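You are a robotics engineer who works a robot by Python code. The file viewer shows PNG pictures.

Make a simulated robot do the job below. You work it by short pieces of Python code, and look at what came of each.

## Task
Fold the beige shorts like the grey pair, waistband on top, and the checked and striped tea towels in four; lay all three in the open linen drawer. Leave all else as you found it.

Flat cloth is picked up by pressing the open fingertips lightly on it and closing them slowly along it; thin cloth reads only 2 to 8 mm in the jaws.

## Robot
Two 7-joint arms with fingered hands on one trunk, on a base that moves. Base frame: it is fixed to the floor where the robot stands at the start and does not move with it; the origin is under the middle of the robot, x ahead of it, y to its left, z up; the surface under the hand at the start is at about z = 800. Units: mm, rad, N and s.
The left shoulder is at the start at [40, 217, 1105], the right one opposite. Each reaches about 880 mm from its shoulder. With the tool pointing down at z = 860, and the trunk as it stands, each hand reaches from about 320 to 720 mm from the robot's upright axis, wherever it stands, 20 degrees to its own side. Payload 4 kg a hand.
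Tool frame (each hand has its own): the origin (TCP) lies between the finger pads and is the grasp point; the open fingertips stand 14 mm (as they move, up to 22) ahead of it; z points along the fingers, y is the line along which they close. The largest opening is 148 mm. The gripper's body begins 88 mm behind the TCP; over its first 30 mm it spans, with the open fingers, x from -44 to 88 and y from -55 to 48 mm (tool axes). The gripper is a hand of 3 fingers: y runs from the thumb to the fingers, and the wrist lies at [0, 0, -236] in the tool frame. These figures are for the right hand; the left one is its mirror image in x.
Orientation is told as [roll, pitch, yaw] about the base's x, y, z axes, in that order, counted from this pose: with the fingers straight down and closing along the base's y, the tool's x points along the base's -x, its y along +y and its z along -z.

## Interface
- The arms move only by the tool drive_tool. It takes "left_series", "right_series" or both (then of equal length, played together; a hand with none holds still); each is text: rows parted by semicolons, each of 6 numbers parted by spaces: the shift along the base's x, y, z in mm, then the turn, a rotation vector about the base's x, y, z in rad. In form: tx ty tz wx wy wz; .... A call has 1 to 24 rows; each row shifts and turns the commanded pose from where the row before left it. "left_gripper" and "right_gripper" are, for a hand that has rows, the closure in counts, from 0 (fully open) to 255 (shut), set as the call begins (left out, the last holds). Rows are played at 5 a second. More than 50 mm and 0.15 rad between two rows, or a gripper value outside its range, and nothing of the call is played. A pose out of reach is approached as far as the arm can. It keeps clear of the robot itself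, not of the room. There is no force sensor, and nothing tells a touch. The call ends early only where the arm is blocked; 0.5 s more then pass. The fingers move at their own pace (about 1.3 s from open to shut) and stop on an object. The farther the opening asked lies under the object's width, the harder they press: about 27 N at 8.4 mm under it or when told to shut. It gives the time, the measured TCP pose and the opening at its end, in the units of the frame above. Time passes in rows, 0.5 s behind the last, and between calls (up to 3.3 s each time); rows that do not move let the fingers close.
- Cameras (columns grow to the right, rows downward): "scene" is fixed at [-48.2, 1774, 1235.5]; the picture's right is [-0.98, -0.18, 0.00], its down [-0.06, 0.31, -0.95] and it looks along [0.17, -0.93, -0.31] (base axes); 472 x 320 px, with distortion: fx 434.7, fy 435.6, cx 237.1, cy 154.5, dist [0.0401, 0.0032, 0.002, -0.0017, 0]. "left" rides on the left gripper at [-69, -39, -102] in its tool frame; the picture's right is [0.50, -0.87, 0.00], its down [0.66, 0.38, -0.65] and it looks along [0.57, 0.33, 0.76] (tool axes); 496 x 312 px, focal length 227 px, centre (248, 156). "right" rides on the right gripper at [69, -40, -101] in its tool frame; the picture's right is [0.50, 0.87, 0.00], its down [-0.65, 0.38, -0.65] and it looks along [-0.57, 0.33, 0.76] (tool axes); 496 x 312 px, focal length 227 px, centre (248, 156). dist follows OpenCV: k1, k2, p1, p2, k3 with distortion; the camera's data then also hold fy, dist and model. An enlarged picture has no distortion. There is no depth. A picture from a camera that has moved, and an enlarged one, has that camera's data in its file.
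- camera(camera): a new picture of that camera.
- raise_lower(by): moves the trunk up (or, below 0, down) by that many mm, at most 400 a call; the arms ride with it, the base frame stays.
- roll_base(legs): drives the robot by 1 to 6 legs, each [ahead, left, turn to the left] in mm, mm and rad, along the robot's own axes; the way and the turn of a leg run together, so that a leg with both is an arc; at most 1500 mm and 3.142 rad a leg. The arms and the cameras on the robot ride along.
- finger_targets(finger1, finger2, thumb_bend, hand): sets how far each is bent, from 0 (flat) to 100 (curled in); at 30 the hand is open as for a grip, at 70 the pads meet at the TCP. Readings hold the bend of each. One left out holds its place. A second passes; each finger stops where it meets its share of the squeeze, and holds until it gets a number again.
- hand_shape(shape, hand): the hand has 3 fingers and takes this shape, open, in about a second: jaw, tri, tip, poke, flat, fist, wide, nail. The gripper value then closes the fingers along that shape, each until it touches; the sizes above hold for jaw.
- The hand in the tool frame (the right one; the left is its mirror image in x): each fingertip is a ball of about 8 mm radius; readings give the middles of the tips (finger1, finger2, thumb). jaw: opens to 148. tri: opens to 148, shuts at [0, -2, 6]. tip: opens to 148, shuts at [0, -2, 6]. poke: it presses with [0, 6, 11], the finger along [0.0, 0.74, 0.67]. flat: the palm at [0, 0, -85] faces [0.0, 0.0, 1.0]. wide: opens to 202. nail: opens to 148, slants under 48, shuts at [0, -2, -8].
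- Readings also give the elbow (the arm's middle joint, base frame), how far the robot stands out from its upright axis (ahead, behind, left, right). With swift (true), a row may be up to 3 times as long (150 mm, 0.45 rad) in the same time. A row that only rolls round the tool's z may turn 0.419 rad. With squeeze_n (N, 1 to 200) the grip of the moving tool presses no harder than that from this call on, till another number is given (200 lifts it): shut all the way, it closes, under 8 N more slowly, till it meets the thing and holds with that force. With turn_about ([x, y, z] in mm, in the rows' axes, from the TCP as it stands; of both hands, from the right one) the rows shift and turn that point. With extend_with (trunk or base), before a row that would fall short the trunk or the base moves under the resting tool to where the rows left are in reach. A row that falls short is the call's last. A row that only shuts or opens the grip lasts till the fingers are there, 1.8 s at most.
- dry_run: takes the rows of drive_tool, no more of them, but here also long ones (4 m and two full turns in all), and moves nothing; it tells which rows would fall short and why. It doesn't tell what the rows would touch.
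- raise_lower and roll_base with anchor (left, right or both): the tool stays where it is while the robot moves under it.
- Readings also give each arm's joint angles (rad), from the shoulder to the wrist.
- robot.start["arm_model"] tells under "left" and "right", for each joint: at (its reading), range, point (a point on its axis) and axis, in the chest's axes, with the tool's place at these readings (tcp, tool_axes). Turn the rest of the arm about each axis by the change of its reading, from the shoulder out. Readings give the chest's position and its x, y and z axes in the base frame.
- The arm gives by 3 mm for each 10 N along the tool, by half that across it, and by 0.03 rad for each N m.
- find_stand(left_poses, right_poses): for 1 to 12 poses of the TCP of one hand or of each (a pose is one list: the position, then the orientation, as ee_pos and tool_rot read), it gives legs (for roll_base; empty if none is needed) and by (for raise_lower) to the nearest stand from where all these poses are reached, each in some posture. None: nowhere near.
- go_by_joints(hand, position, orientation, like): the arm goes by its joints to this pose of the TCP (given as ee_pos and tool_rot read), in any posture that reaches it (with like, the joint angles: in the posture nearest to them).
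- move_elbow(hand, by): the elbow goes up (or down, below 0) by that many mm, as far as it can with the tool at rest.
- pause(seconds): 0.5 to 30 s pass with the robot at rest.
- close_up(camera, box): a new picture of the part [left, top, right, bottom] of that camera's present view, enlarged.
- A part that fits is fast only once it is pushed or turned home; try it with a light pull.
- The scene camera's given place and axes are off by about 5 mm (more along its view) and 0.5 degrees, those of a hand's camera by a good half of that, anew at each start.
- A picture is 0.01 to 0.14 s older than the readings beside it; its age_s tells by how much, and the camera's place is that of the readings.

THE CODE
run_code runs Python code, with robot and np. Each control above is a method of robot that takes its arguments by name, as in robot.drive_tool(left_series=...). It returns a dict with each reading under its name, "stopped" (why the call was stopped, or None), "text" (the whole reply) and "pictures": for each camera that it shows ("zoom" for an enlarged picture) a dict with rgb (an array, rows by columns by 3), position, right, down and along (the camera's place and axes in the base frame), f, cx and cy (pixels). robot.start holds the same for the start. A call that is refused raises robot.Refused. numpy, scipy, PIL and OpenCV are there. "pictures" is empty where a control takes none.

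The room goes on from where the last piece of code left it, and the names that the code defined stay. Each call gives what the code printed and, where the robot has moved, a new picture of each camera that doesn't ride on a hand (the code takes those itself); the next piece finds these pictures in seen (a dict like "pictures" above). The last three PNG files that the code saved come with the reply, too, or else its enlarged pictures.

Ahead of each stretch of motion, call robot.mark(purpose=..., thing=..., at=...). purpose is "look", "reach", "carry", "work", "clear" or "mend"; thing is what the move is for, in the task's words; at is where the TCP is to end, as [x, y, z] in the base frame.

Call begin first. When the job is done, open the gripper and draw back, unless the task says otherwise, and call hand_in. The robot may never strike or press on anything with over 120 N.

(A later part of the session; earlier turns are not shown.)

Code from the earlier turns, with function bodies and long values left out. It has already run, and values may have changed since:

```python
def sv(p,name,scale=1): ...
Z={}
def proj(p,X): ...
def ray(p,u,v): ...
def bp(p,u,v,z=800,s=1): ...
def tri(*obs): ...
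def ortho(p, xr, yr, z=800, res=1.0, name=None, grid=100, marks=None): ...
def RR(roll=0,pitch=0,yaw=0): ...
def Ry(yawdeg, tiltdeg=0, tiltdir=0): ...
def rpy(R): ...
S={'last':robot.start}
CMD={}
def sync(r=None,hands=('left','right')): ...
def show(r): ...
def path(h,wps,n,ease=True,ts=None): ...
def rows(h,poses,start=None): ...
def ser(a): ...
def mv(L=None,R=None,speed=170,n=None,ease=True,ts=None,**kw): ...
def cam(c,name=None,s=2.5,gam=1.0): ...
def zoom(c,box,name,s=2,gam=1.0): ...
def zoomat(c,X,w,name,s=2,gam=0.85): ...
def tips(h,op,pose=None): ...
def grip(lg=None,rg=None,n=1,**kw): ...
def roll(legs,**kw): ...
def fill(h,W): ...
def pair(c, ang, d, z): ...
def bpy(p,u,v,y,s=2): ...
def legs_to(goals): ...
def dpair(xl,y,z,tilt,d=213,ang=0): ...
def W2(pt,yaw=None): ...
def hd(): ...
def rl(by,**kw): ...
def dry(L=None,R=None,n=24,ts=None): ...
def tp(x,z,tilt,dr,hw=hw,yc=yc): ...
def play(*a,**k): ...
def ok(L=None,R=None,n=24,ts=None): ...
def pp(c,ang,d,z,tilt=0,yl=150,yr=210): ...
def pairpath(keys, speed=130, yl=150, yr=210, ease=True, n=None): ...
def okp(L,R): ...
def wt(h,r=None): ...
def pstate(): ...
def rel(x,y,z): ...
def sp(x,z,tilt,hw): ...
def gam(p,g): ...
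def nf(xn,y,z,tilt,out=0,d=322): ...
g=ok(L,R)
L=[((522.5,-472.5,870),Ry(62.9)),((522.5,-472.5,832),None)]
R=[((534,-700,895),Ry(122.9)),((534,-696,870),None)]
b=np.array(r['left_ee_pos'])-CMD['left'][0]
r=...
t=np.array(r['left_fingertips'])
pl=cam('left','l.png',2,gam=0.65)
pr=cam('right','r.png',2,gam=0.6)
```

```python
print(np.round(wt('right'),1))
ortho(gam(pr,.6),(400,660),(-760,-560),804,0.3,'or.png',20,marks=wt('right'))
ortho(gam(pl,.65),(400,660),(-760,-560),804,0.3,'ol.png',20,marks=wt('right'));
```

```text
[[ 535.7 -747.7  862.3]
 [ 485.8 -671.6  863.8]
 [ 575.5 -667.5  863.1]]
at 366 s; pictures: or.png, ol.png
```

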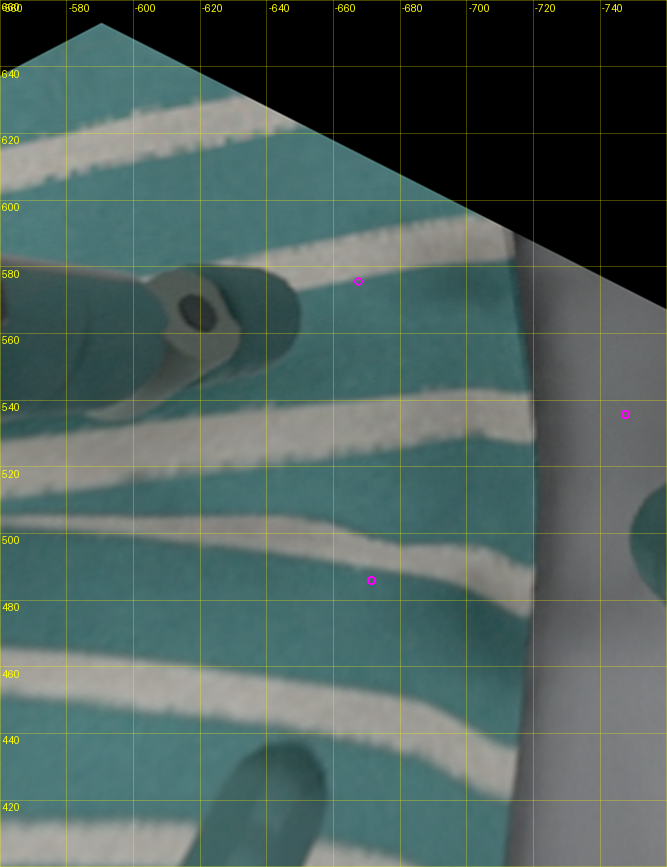

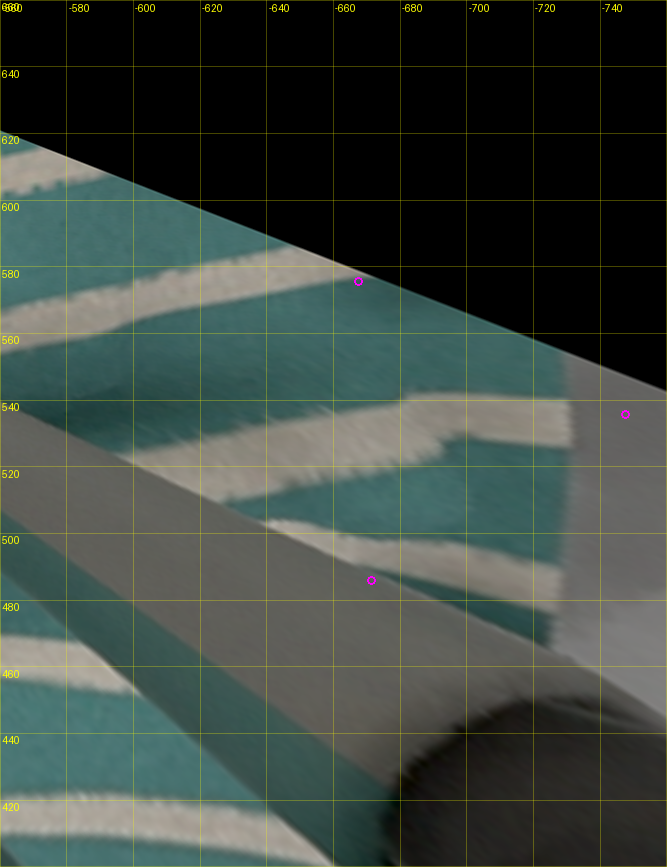

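```python
robot.mark(purpose='reach',thing='striped tea towel',at=[536,-695,815])
r=mv(None,[((536.5,-695.5,835),None),((536.5,-695.5,814.5),None)],n=5); print(np.round(wt('right'),1))
robot.mark(purpose='work',thing='striped tea towel',at=[536,-695,815])
r=robot.finger_targets(hand='right',finger1=42,finger2=71,thumb_bend=71); show(r); print(r['right_bend'],r['right_fingertips'])
if min(r['right_bend'][1:])<66:
    p=CMD['right'][0]; r=mv(None,[((p[0],p[1],818.5),None)],n=2); print(r['right_bend'],r['right_fingertips'])
for h in ('left','right'):
    t=np.array(r[h+'_fingertips']); print(np.linalg.norm(t[1]-t[2]))
pl=cam('left','l.png',2,gam=0.65); pr=cam('right','r.png',2,gam=0.6)
zs=zoom('scene',[165,75,255,115],'zs',2.4,gam=0.65)
```

```text
t 366.8 stopped None base [61.5, -653.5, -0.147] chest z 1232.4
  left [523.2, -471.8, 818.3] [-0.001, 0.001, 1.101] open 49.3 cmd [ 522.4 -471.4  820. ] elb [433.1, -237.8, 1185.1] q [1.436, 0.82, -1.988, 1.915, -2.229, 1.321, 0.487]
  right [536.7, -692.8, 817.0] [0.002, -0.003, 2.15] open 87.0 cmd [ 536.5 -695.5  814.5] elb [423.8, -926.5, 1157.2] q [1.393, 0.086, -1.902, 1.422, -2.115, 1.428, 0.257]
[[ 539.3 -745.   810.1]
 [ 489.4 -668.9  811.8]
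 [ 579.1 -664.8  811. ]]
t 368.2 stopped None base [61.5, -653.4, -0.147] chest z 1231.6
  left [522.7, -472.2, 818.4] [-0.001, 0.003, 1.101] open 50.0 cmd [ 522.4 -471.4  820. ] elb [429.8, -240.0, 1182.8] q [1.435, 0.819, -1.988, 1.909, -2.225, 1.321, 0.485]
  right [536.0, -692.1, 817.9] [0.003, -0.009, 2.148] open 47.9 cmd [ 536.5 -695.5  814.5] elb [423.8, -926.5, 1157.2] q [1.391, 0.087, -1.895, 1.419, -2.105, 1.428, 0.248]
[42.0, 62.0, 70.0] [[51.2, 29.6, 6.0], [-20.2, 9.1, 8.0], [-0.6, -6.7, 5.3]]
t 369.0 stopped None base [61.5, -653.5, -0.147] chest z 1231.3
  left [523.4, -472.0, 818.3] [0.0, 0.005, 1.101] open 50.0 cmd [ 522.4 -471.4  820. ] elb [429.8, -240.0, 1182.8] q [1.436, 0.819, -1.986, 1.913, -2.225, 1.321, 0.485]
  right [537.5, -693.7, 816.7] [0.003, -0.004, 2.149] open 48.5 cmd [ 536.5 -695.5  818.5] elb [419.9, -929.6, 1159.9] q [1.395, 0.087, -1.899, 1.426, -2.114, 1.428, 0.257]
[42.0, 66.0, 69.0] [[51.2, 29.6, 6.0], [-13.0, 4.5, 7.6], [-0.1, -8.0, 5.9]]
18.995789007040482
18.043004184447778
at 369 s; pictures: scene, l.png, r.png, zs.png
```

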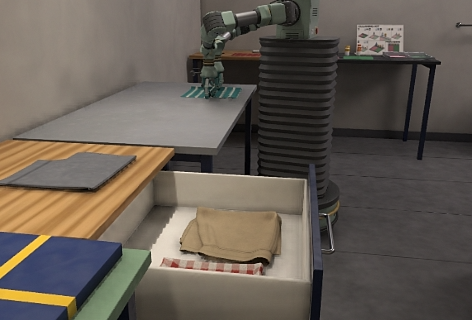

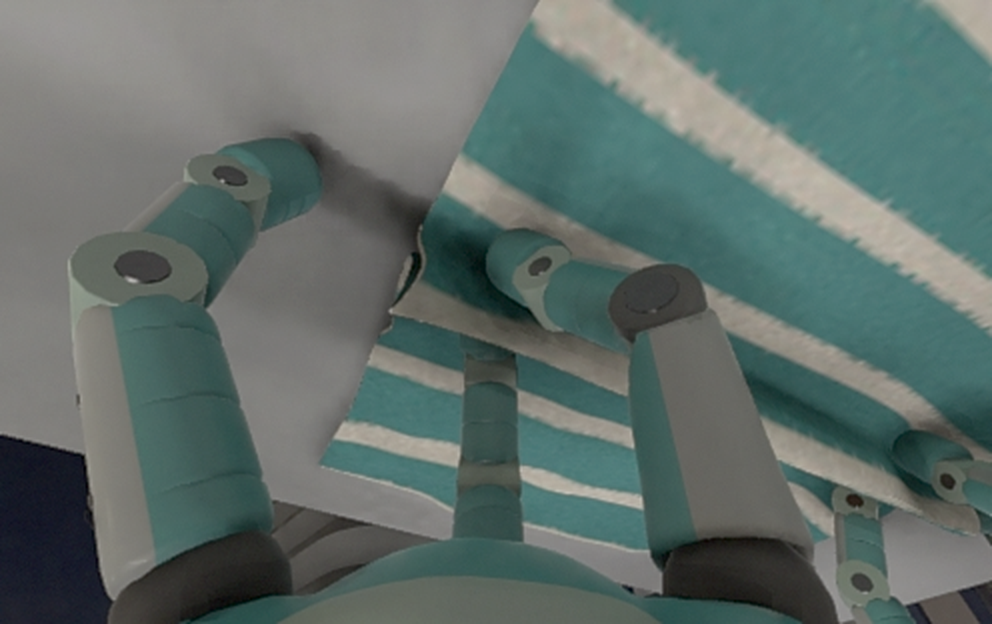

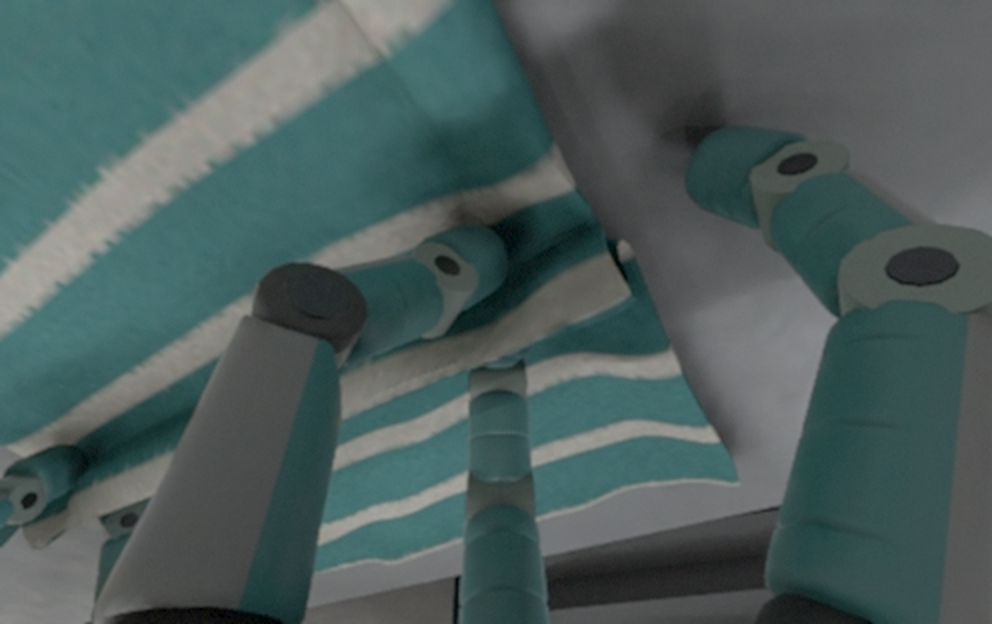

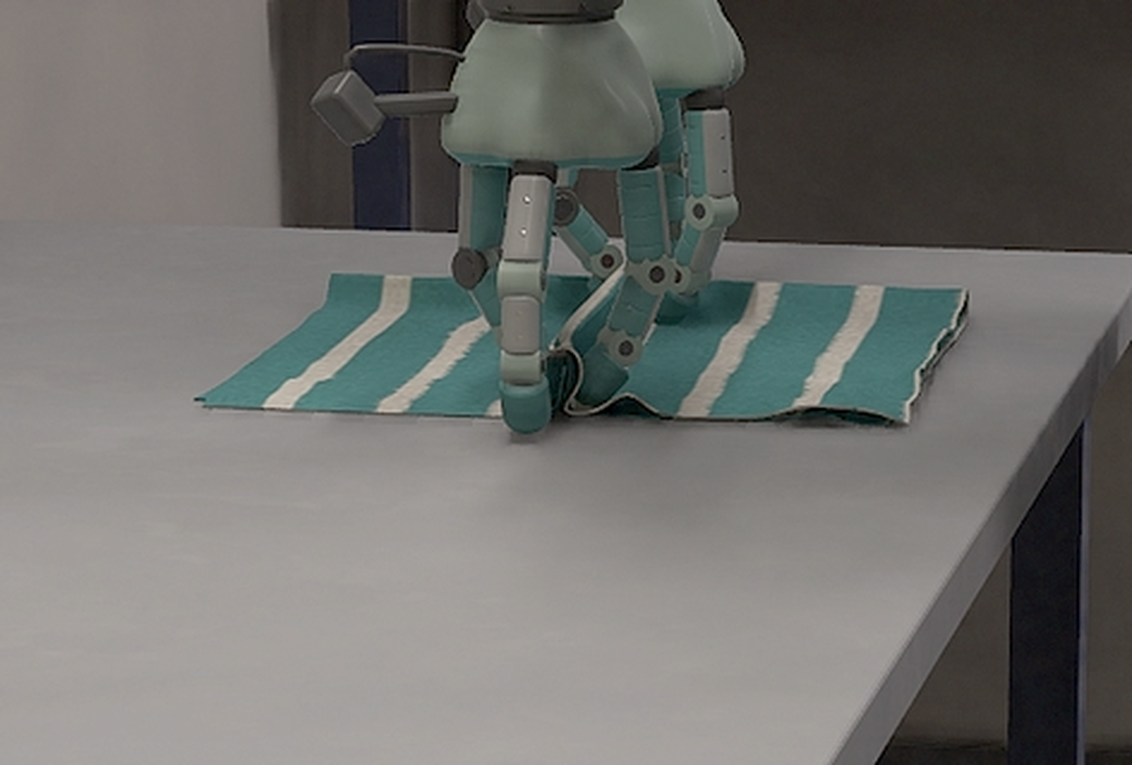

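```python
c,d0,a0=pstate(); print(c,d0,a0)
YL=62.9-a0; YR=122.9-a0; d=223
H=np.degrees(S['last']['robot x, y, heading'][2])
c1=rel(475,-45,0)
robot.mark(purpose='work',thing='striped tea towel',at=[c1[0],c1[1]+111,1025])
keys=[(c[0],c[1],a0,d0,819.5,0),(c[0],c[1],a0,d,900,0),(c[0],c[1]-5,a0,d,985,0),(c1[0],c1[1]+90,H-80,d,1025,0)]
L,R=pairpath(keys,speed=130,yl=YL,yr=YR)
assert okp(L,R)
r=play(L,R); print(r['left_bend'],r['right_bend'])
pl=cam('left','l.png',2,gam=0.65); pr=cam('right','r.png',2,gam=0.6)
zs=zoom('scene',[165,45,255,110],'zs',2.4,gam=0.65)
```

```text
[ 529.47 -583.47  819.25] 224.5007064576858 -86.40933778006514
t 372.2 stopped None base [61.5, -653.4, -0.147] chest z 1230.5
  left [522.1, -563.1, 1022.1] [-0.003, 0.003, 1.066] open 50.1 cmd [ 521.7 -566.1 1025. ] elb [456.7, -293.4, 1303.5] q [1.831, 0.651, -1.82, 2.004, -1.932, 1.677, 0.449]
  right [529.9, -785.4, 1025.4] [-0.001, 0.0, 2.113] open 49.1 cmd [ 527.9 -789.  1025. ] elb [393.6, -1028.6, 1304.9] q [1.799, 0.375, -1.787, 1.74, -1.897, 1.686, 0.127]
[42.0, 67.0, 69.0] [42.0, 68.0, 69.0]
at 373 s; pictures: scene, l.png, r.png, zs.png
```

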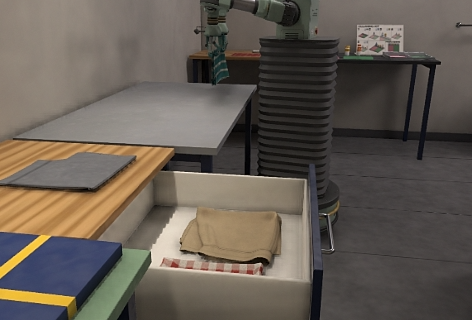

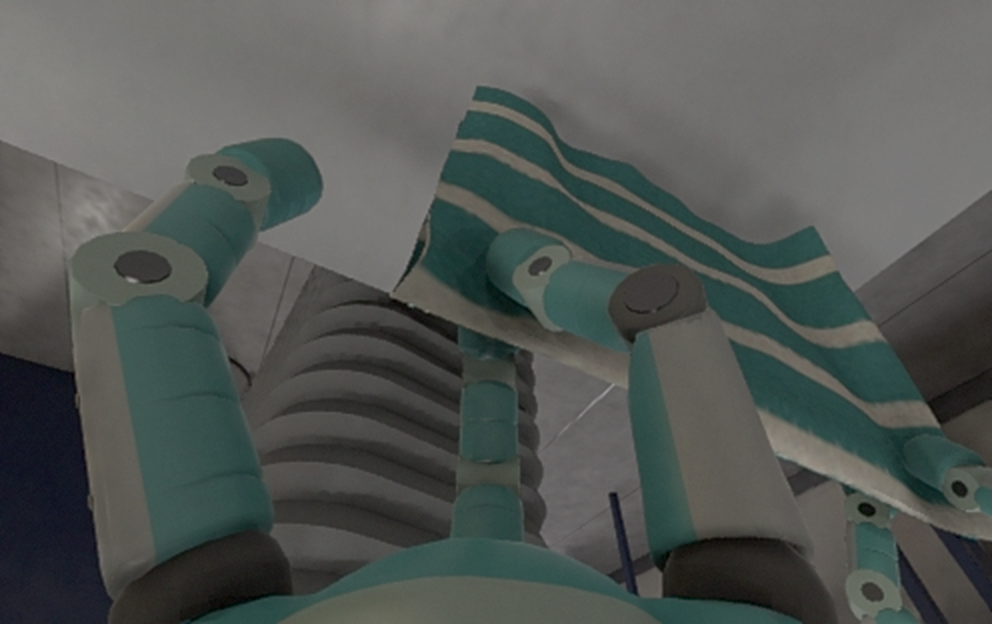

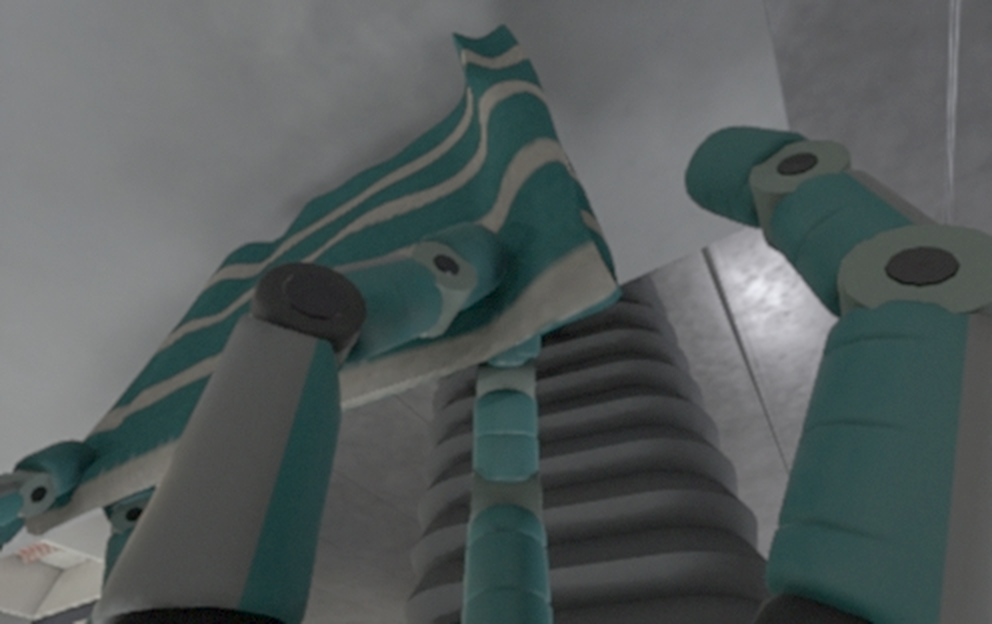

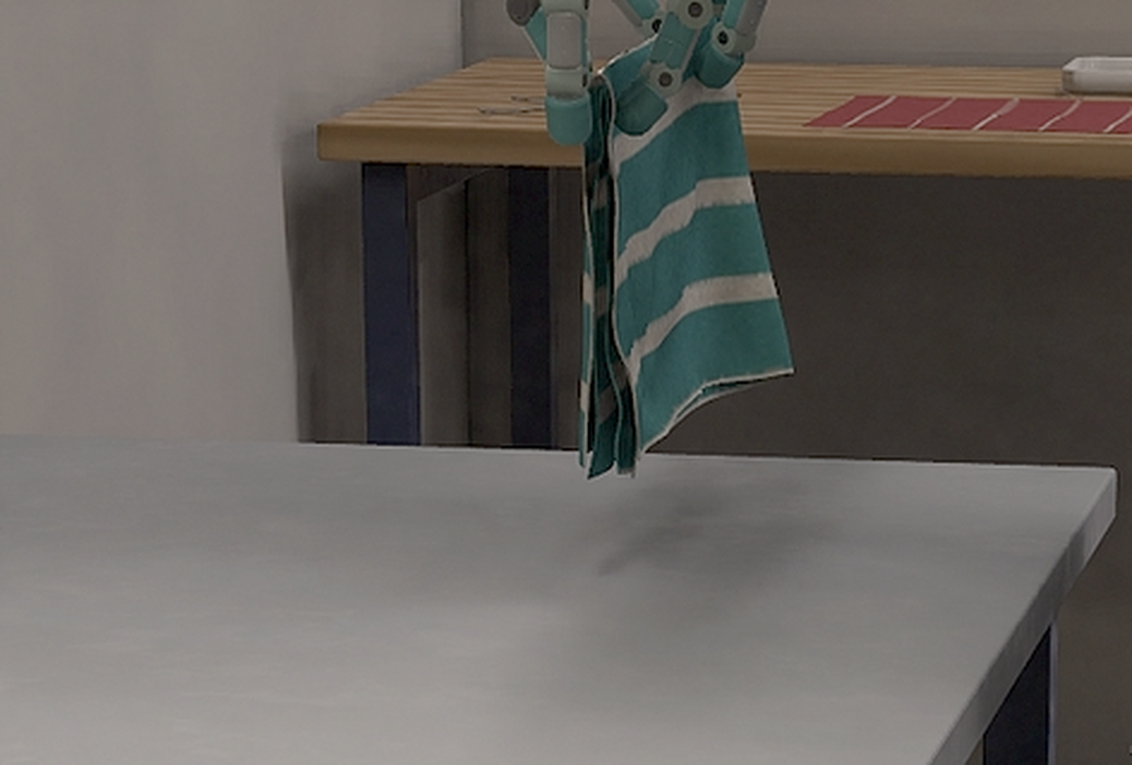

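```python
robot.mark(purpose='carry',thing='striped tea towel',at=[75,920,825])
lg=legs_to([(22,-400,0.12),(10,-90,0.62),(5,75,1.08),(60,168,1.43)]); print(lg)
r=roll(lg); print(r['left_bend'],r['right_bend'])
r=rl(-170)
pl=cam('left','l.png',2,gam=.7); pr=cam('right','r.png',2,gam=.7); zoom('scene',[130,100,330,300],'z',2,gam=.8);
```

```text
[[-43.0, 253.6, 0.267], [102.0, 296.4, 0.5], [121.7, 113.7, 0.46], [106.0, -23.5, 0.35]]
t 380.0 stopped None base [54.6, 169.9, 1.445] chest z 1229.5
  left [-47.1, 631.0, 1022.3] [-0.005, 0.002, 2.655] open 50.1 cmd [ -47.1  631.  1022.3] elb [-315.9, 561.4, 1304.9] q [1.831, 0.651, -1.82, 2.005, -1.932, 1.677, 0.45]
  right [174.6, 643.0, 1027.0] [0.0, -0.001, -2.58] open 49.1 cmd [ 174.6  643.  1027. ] elb [419.6, 507.3, 1304.2] q [1.799, 0.374, -1.787, 1.74, -1.897, 1.686, 0.127]
[42.0, 67.0, 69.0] [42.0, 68.0, 69.0]
t 382.9 stopped None base [54.6, 169.9, 1.445] chest z 1059.7
  left [-46.9, 630.4, 855.7] [-0.005, 0.002, 2.655] open 50.1 cmd [-46.9 630.4 855.7] elb [-312.9, 559.5, 1135.4] q [1.829, 0.651, -1.819, 2.004, -1.934, 1.681, 0.449]
  right [174.8, 641.4, 857.2] [-0.002, 0.002, -2.578] open 49.1 cmd [174.8 641.4 857.2] elb [422.5, 510.2, 1134.8] q [1.799, 0.375, -1.785, 1.738, -1.897, 1.688, 0.126]
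at 383 s; pictures: scene, l.png, r.png, z.png
```

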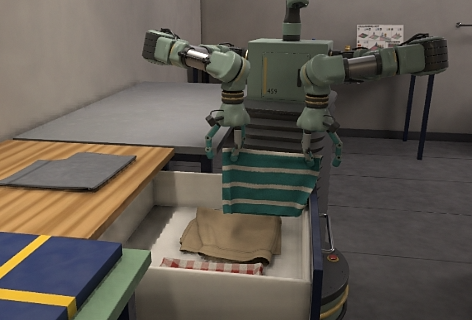

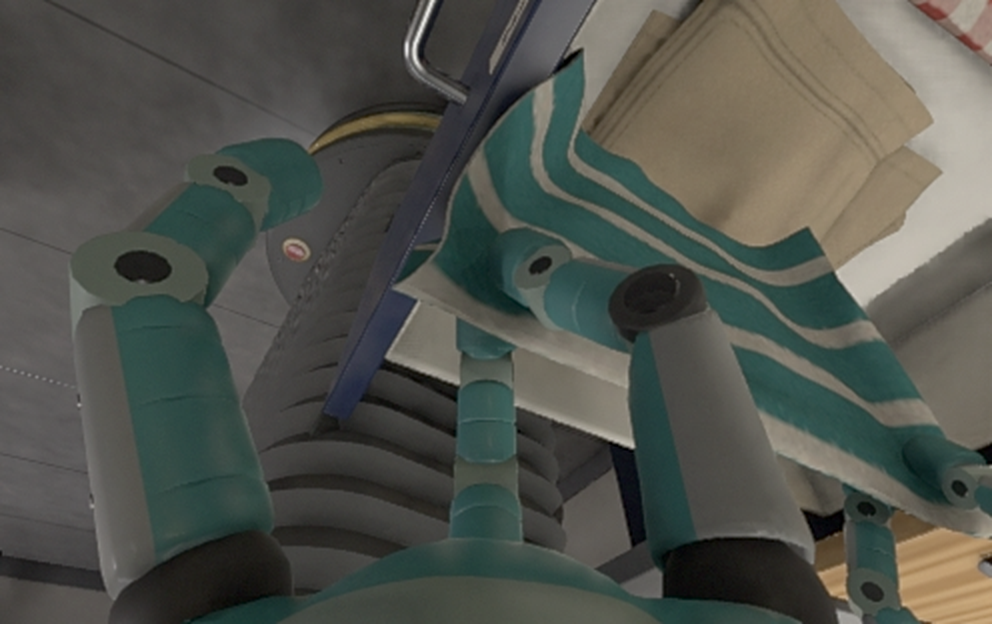

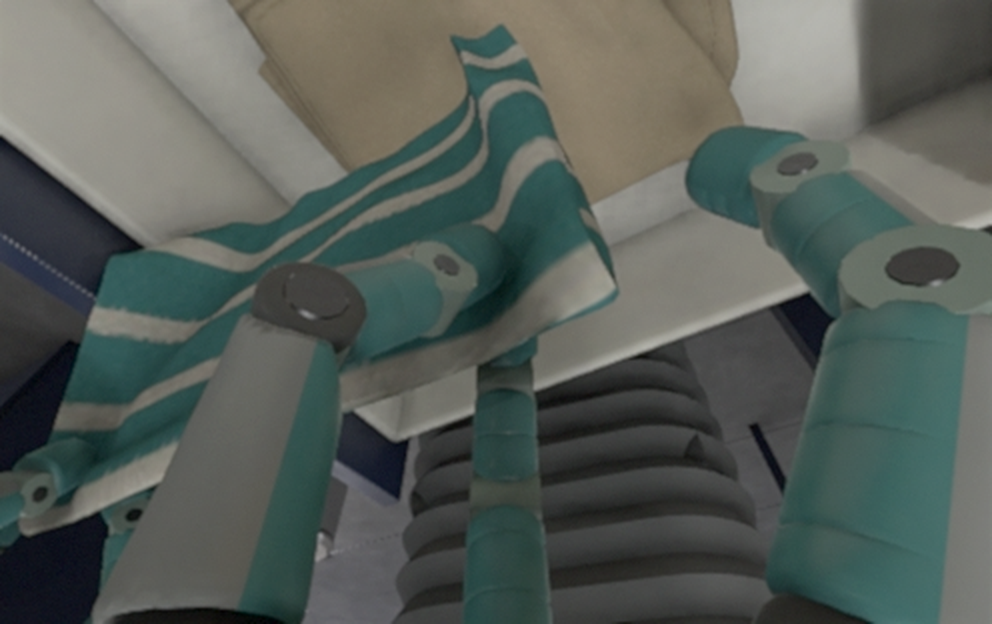

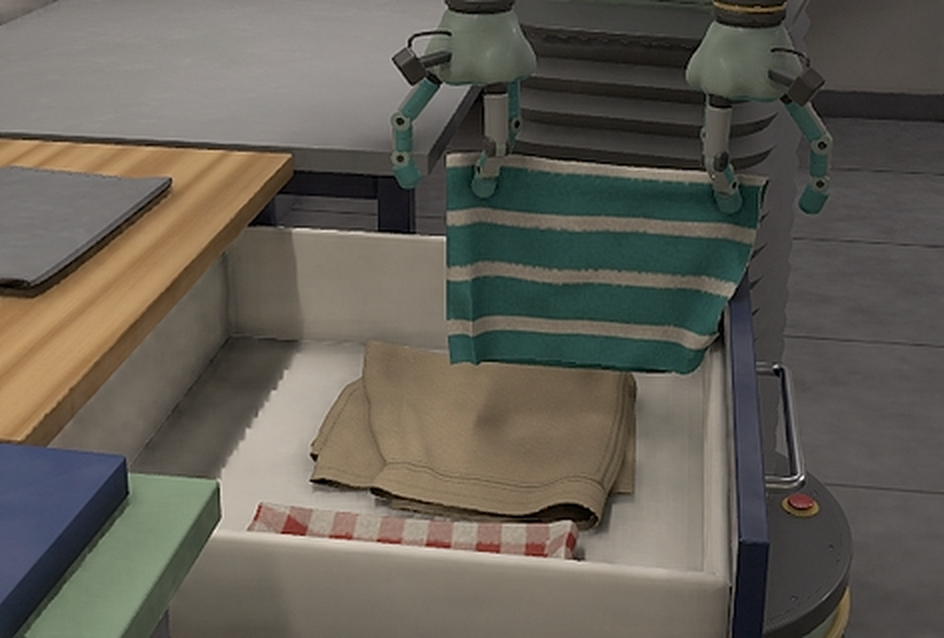

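```python
z=Z['z']
print([np.round(bp(z,u,v,800,2)) for u,v in((291,154),(150,310),(28,443))])
print([np.round(bp(z,u,v,767,2)) for u,v in((742,540),(730,300))])
c,d0,a0=pstate(); print(c,d0,a0); d=222.5
for cx in (172,):
    keysA=[(c[0],c[1],a0,d0,c[2],0),(135,680,3,d,862,5),(cx-3,800,3,d,855,25),(cx-3,950,3.5,d,822,54)]
    keysB=[keysA[-1],(cx-3,982,3.5,d,800,58),(cx-3,983,3.5,d,772,58),(cx-2,965,3.5,d,753,56),(cx,925,3.5,d,724,52),(cx+3,882,3.5,d,686,45),(cx+6,843,3.5,d,650,32)]
    L,R=pairpath(keysA+keysB[1:],speed=150,yl=YL,yr=YR); print(cx,okp(L,R))
```

```text
[array([416., 441., 800.]), array([394., 848., 800.]), array([ 384., 1057.,  800.])]
[array([ -61., 1034.,  767.]), array([-45., 669., 767.])]
[ 63.95 635.9  856.45] 221.97272354953887 2.84049233062846
172 True
at 383 s; pictures: scene
```

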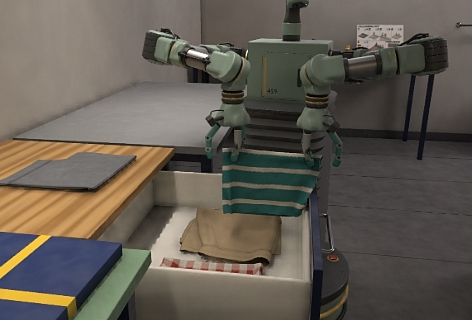

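```python
cx=175
keysA=[(c[0],c[1],a0,d0,c[2],0),(140,675,3,d,862,5),(cx-1,800,3,d,857,25),(cx-1,950,3.5,d,822,54)]
L,R=pairpath(keysA,speed=150,yl=YL,yr=YR); assert okp(L,R)
r=play(L,R); print(r['left_bend'],r['right_bend'])
pl=cam('left','l.png',2,gam=.7); pr=cam('right','r.png',2,gam=.7); zoom('scene',[115,130,335,300],'z',2,gam=.8);
```

```text
t 387.2 stopped None base [54.6, 169.8, 1.445] chest z 1061.3
  left [61.5, 942.6, 818.8] [-0.865, -0.422, 2.866] open 50.1 cmd [ 63.  943.2 822. ] elb [-140.8, 603.6, 1065.6] q [1.621, 0.159, -2.047, 1.189, -2.726, 1.18, 0.841]
  right [284.1, 958.3, 822.3] [-0.873, 0.402, -2.754] open 49.0 cmd [285.  956.8 822. ] elb [420.1, 519.5, 1011.1] q [1.436, 0.365, -1.639, 1.047, -2.51, 0.752, 0.188]
[42.0, 68.0, 69.0] [42.0, 68.0, 69.0]
at 388 s; pictures: scene, l.png, r.png, z.png
```

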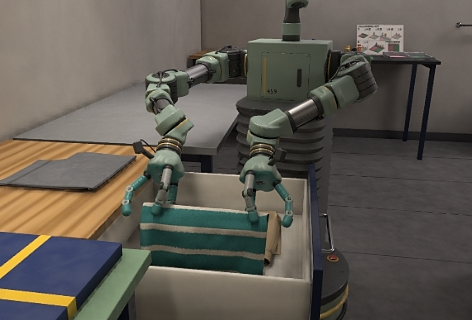

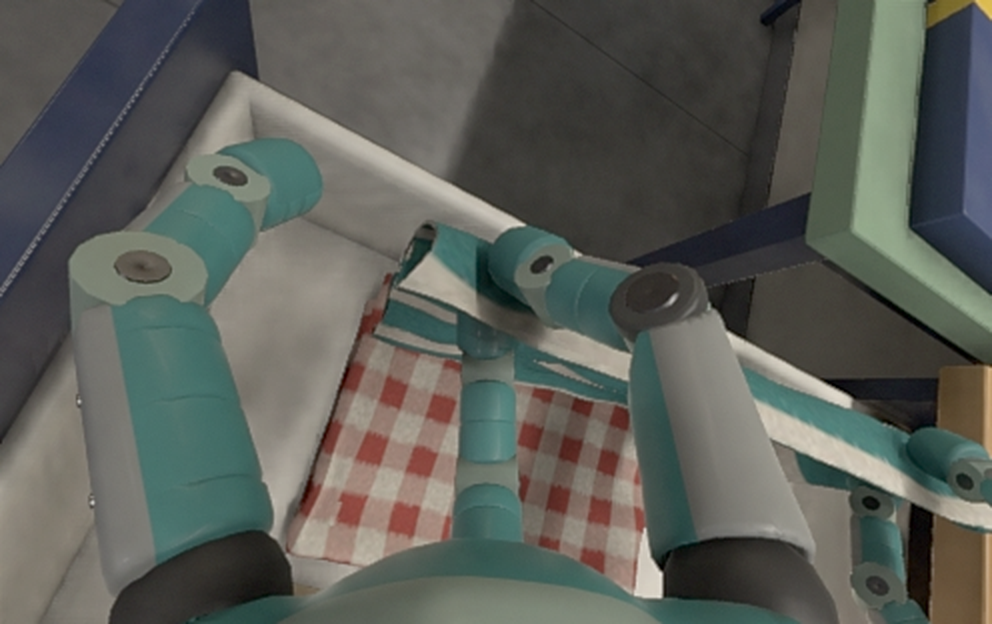

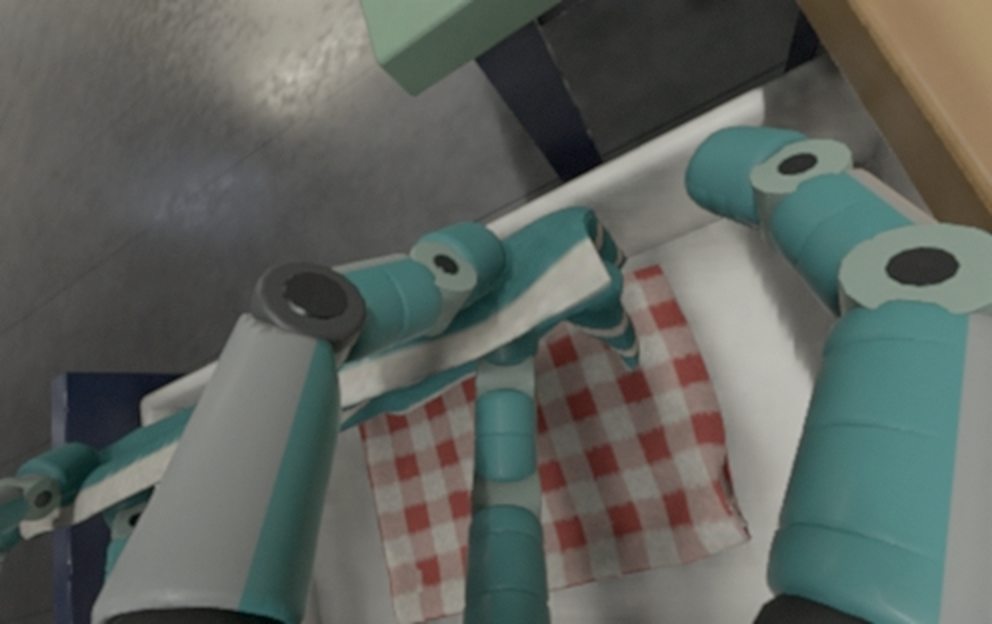

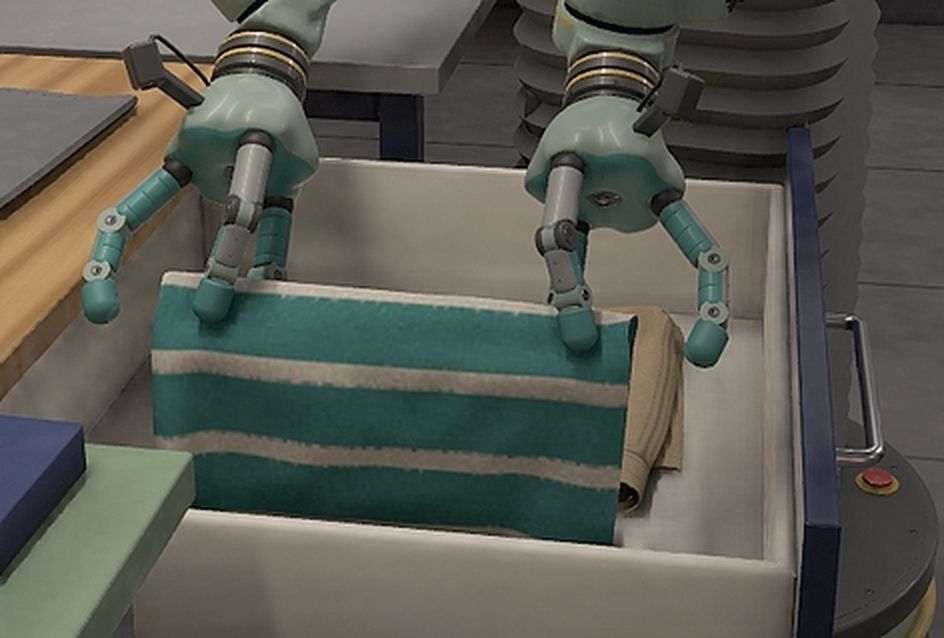

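```python
w=[np.round(bp(pr,u,v,800,2)) for u,v in((850,5),(990,195))]; print('wood',w,'green',np.round(bp(pr,378,62,800,2)),np.round(tri((pr,378,62,2),(Z['z'],193,455,2))[0]))
print('A lower',np.round(bp(pr,632,368,660,2)),np.round(bp(pr,400,412,660,2)),np.round(bp(pl,375,338,660,2)))
assert min(p[0] for p in w)>378
keysB=[keysA[-1],(cx-1,982,3.5,d,800,58),(cx-1,983,3.5,d,771,58),(cx,963,3.5,d,751,56),(cx+1,923,3.5,d,723,52)]
L,R=pairpath(keysB,speed=90,yl=YL,yr=YR); assert okp(L,R)
r=play(L,R); print(r['left_bend'],r['right_bend'])
pl=cam('left','l.png',2,gam=.7); pr=cam('right','r.png',2,gam=.7); zoom('scene',[115,150,335,320],'z',2,gam=.8);
```

```text
wood [array([ 393., 1003.,  800.]), array([397., 944., 800.])] green [ 251. 1077.  800.] [ 250. 1079.  799.]
A lower [292. 937. 660.] [127. 953. 660.] [ 53. 940. 660.]
t 391.3 stopped None base [54.6, 169.9, 1.445] chest z 1060.8
  left [64.3, 915.3, 720.7] [-0.832, -0.412, 2.85] open 50.1 cmd [ 65.  916.2 723. ] elb [-129.3, 600.6, 1014.2] q [1.485, 0.119, -2.135, 1.161, -2.824, 1.134, 1.016]
  right [288.0, 929.8, 722.2] [-0.838, 0.392, -2.746] open 49.0 cmd [287.  929.8 723. ] elb [415.9, 499.8, 948.4] q [1.255, 0.37, -1.595, 1.037, -2.69, 0.691, 0.298]
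[42.0, 68.0, 69.0] [42.0, 68.0, 69.0]
at 392 s; pictures: scene, l.png, r.png, z.png
```

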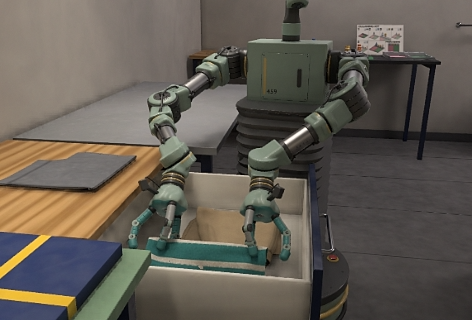

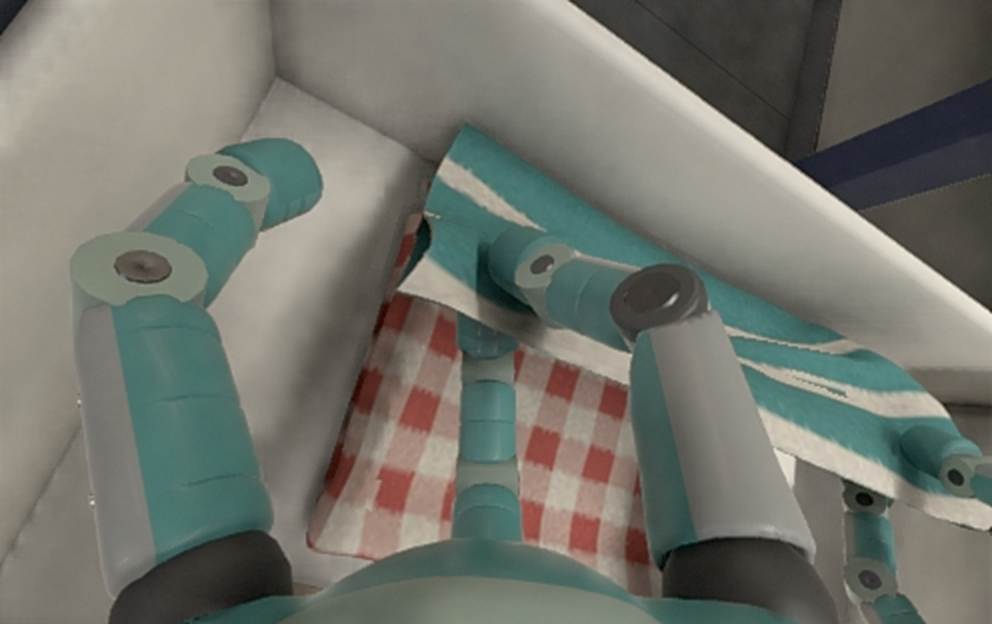

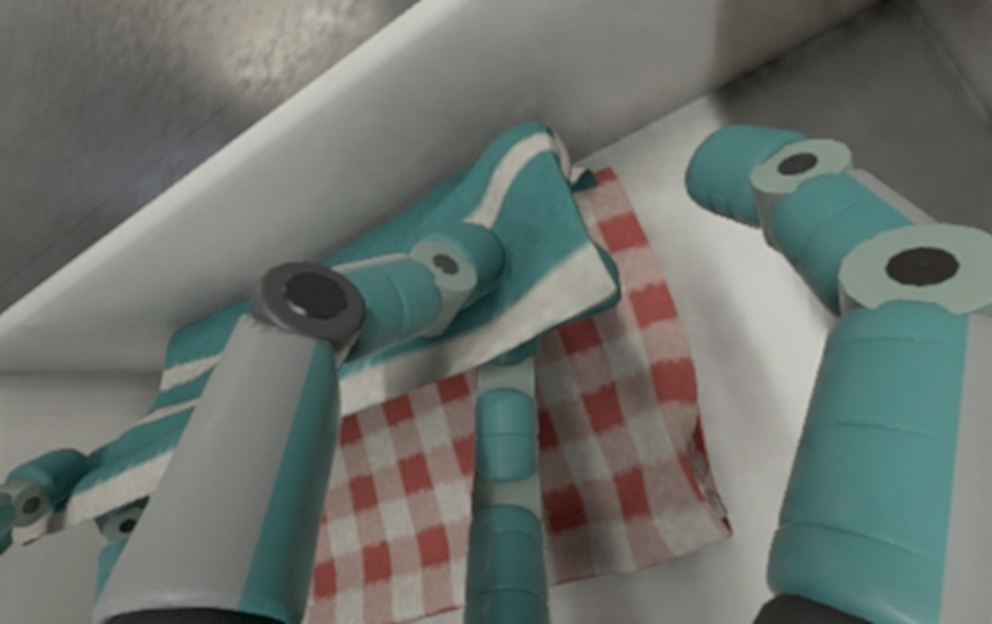

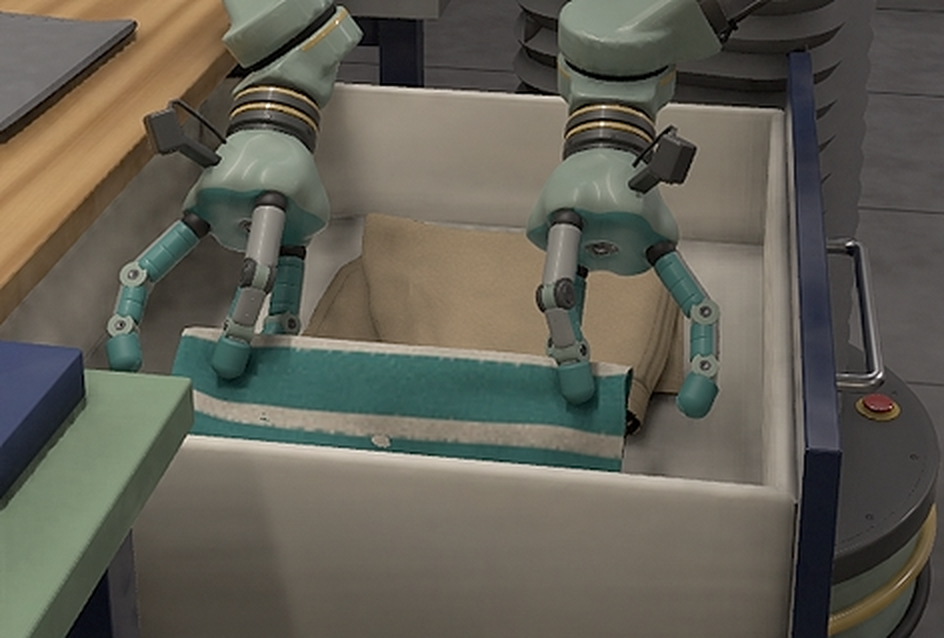

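```python
keysC=[keysB[-1],(cx+3,895,3.5,d,712,49),(cx+5,868,3.5,d,692,45)]
L,R=pairpath(keysC,speed=70,yl=YL,yr=YR); assert okp(L,R)
r=play(L,R); print(r['left_bend'],r['right_bend'])
pl=cam('left','l.png',2,gam=.7); pr=cam('right','r.png',2,gam=.7);
```

```text
t 393.2 stopped None base [54.6, 169.9, 1.445] chest z 1060.8
  left [69.8, 861.7, 690.1] [-0.703, -0.368, 2.804] open 50.1 cmd [ 69.  861.2 692. ] elb [-139.7, 601.0, 1012.3] q [1.48, 0.138, -2.136, 1.306, -2.773, 1.216, 1.012]
  right [290.4, 877.4, 691.1] [-0.717, 0.354, -2.703] open 49.0 cmd [291.  874.8 692. ] elb [447.1, 490.7, 953.8] q [1.253, 0.457, -1.665, 1.237, -2.7, 0.826, 0.33]
[42.0, 68.0, 69.0] [42.0, 68.0, 69.0]
at 393 s; pictures: scene, l.png, r.png
```

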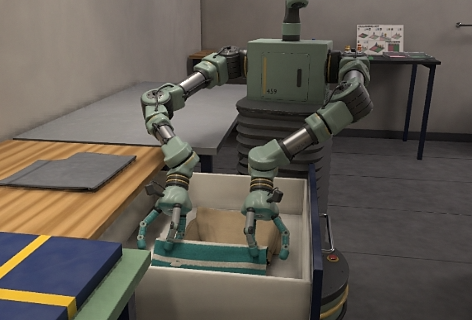

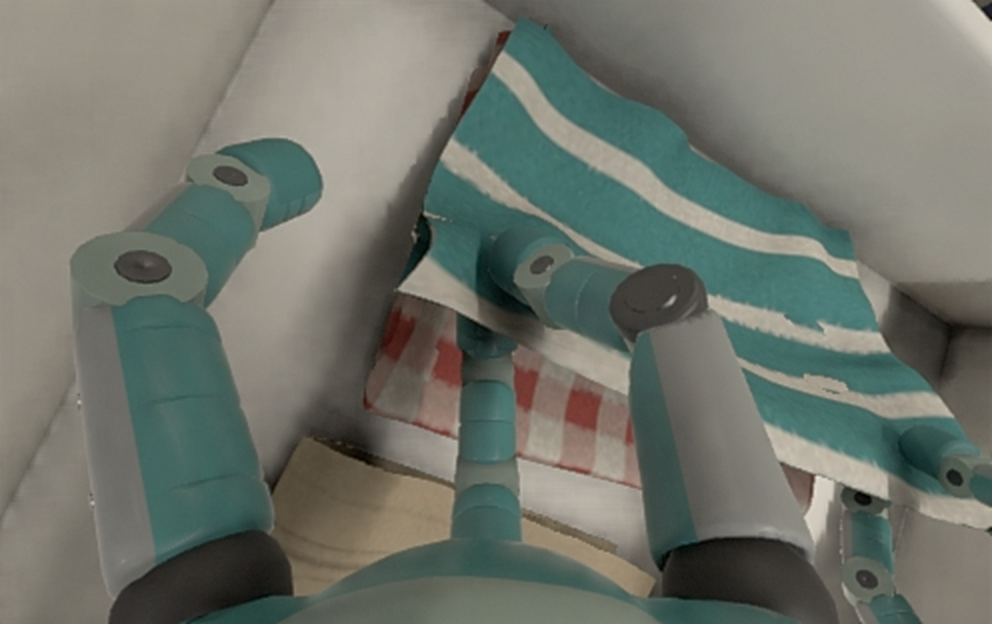

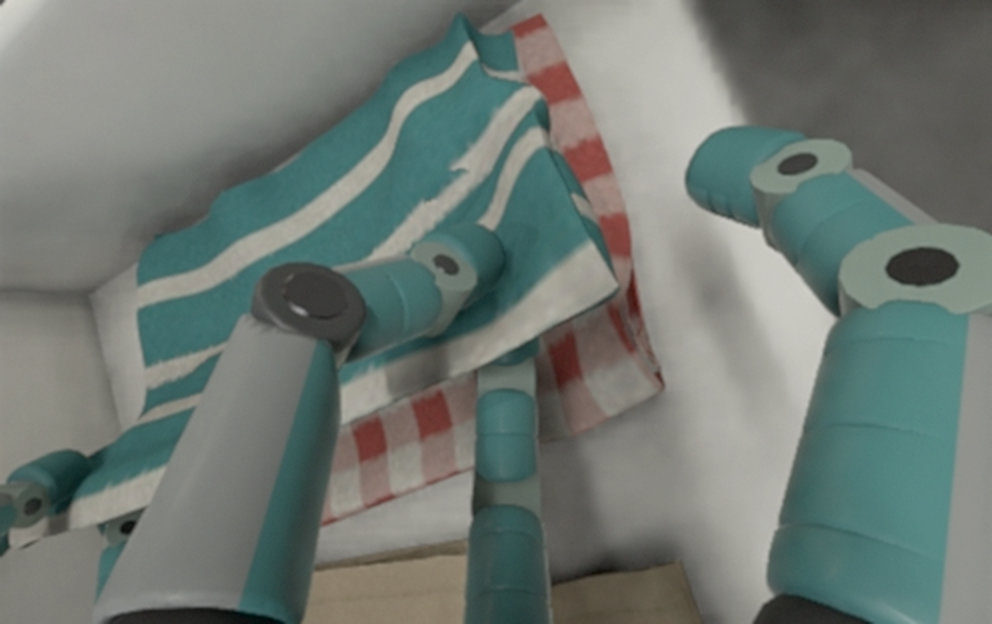

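```python
zr=zoom('right',[190,0,340,160],'zr',2.2,gam=.55)
zl=zoom('left',[170,0,330,160],'zl',2.2,gam=.6)
zs=zoom('scene',[140,225,290,285],'zs',2.2,gam=.6)
```

```text
at 393 s; pictures: zr.png, zl.png, zs.png
```

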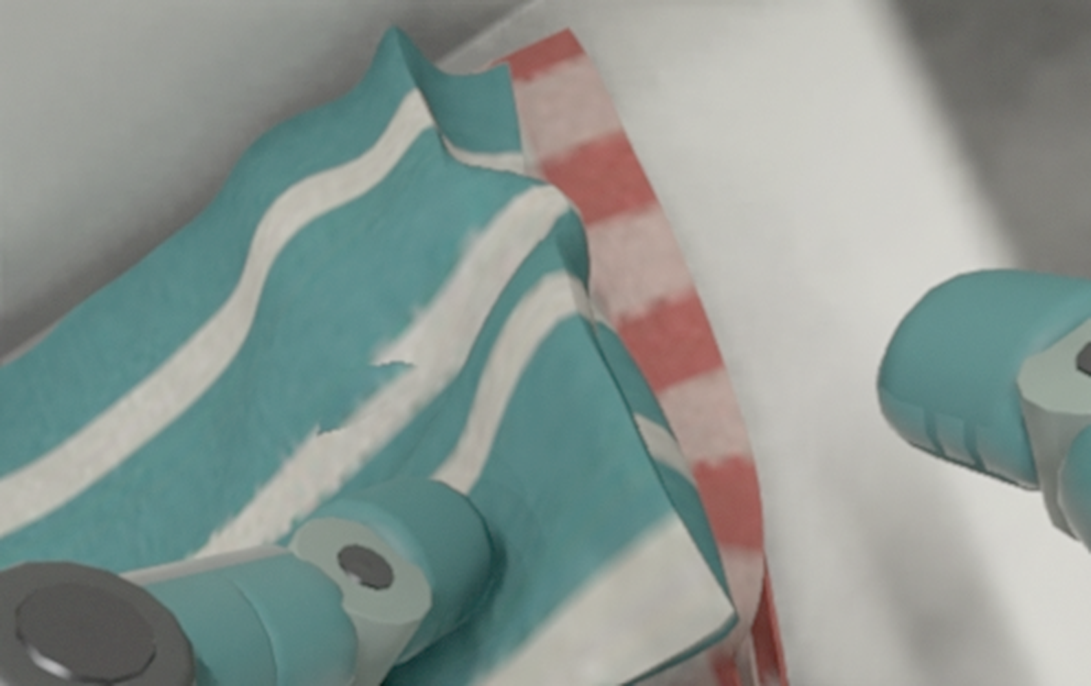

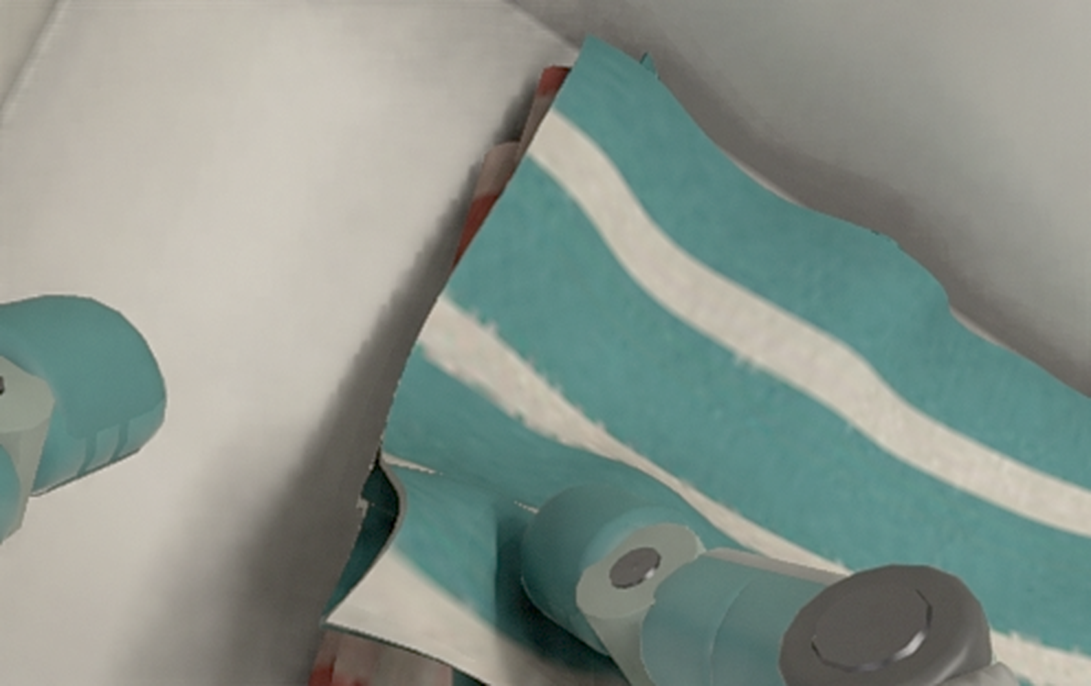

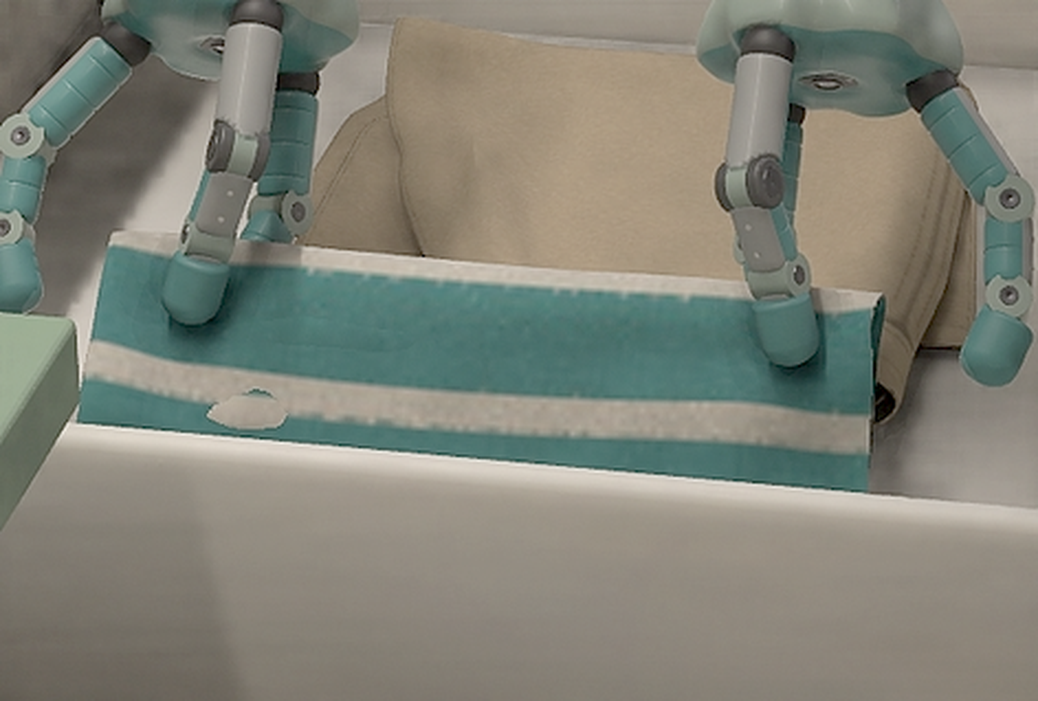

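```python
keysD=[keysC[-1],(cx+6,850,3.5,d,688,43),(cx+7,838,3.5,d,674,40)]
L,R=pairpath(keysD,speed=60,yl=YL,yr=YR); assert okp(L,R)
r=play(L,R); print(r['left_bend'],r['right_bend'])
pl=cam('left','l.png',2,gam=.7); pr=cam('right','r.png',2,gam=.7);
ortho(gam(pl,.7),(0,400),(740,1040),615,0.5,'ol.png',50);
```

```text
t 394.5 stopped None base [54.6, 169.9, 1.445] chest z 1060.3
  left [70.5, 832.2, 671.5] [-0.625, -0.337, 2.776] open 50.1 cmd [ 71.  831.2 674. ] elb [-139.8, 598.2, 1015.2] q [1.48, 0.145, -2.152, 1.37, -2.717, 1.225, 1.023]
  right [292.4, 846.6, 673.2] [-0.633, 0.319, -2.673] open 49.0 cmd [293.  844.8 674. ] elb [458.0, 479.0, 953.7] q [1.257, 0.496, -1.696, 1.319, -2.651, 0.895, 0.302]
[42.0, 68.0, 69.0] [42.0, 68.0, 69.0]
at 395 s; pictures: scene, l.png, r.png, ol.png
```

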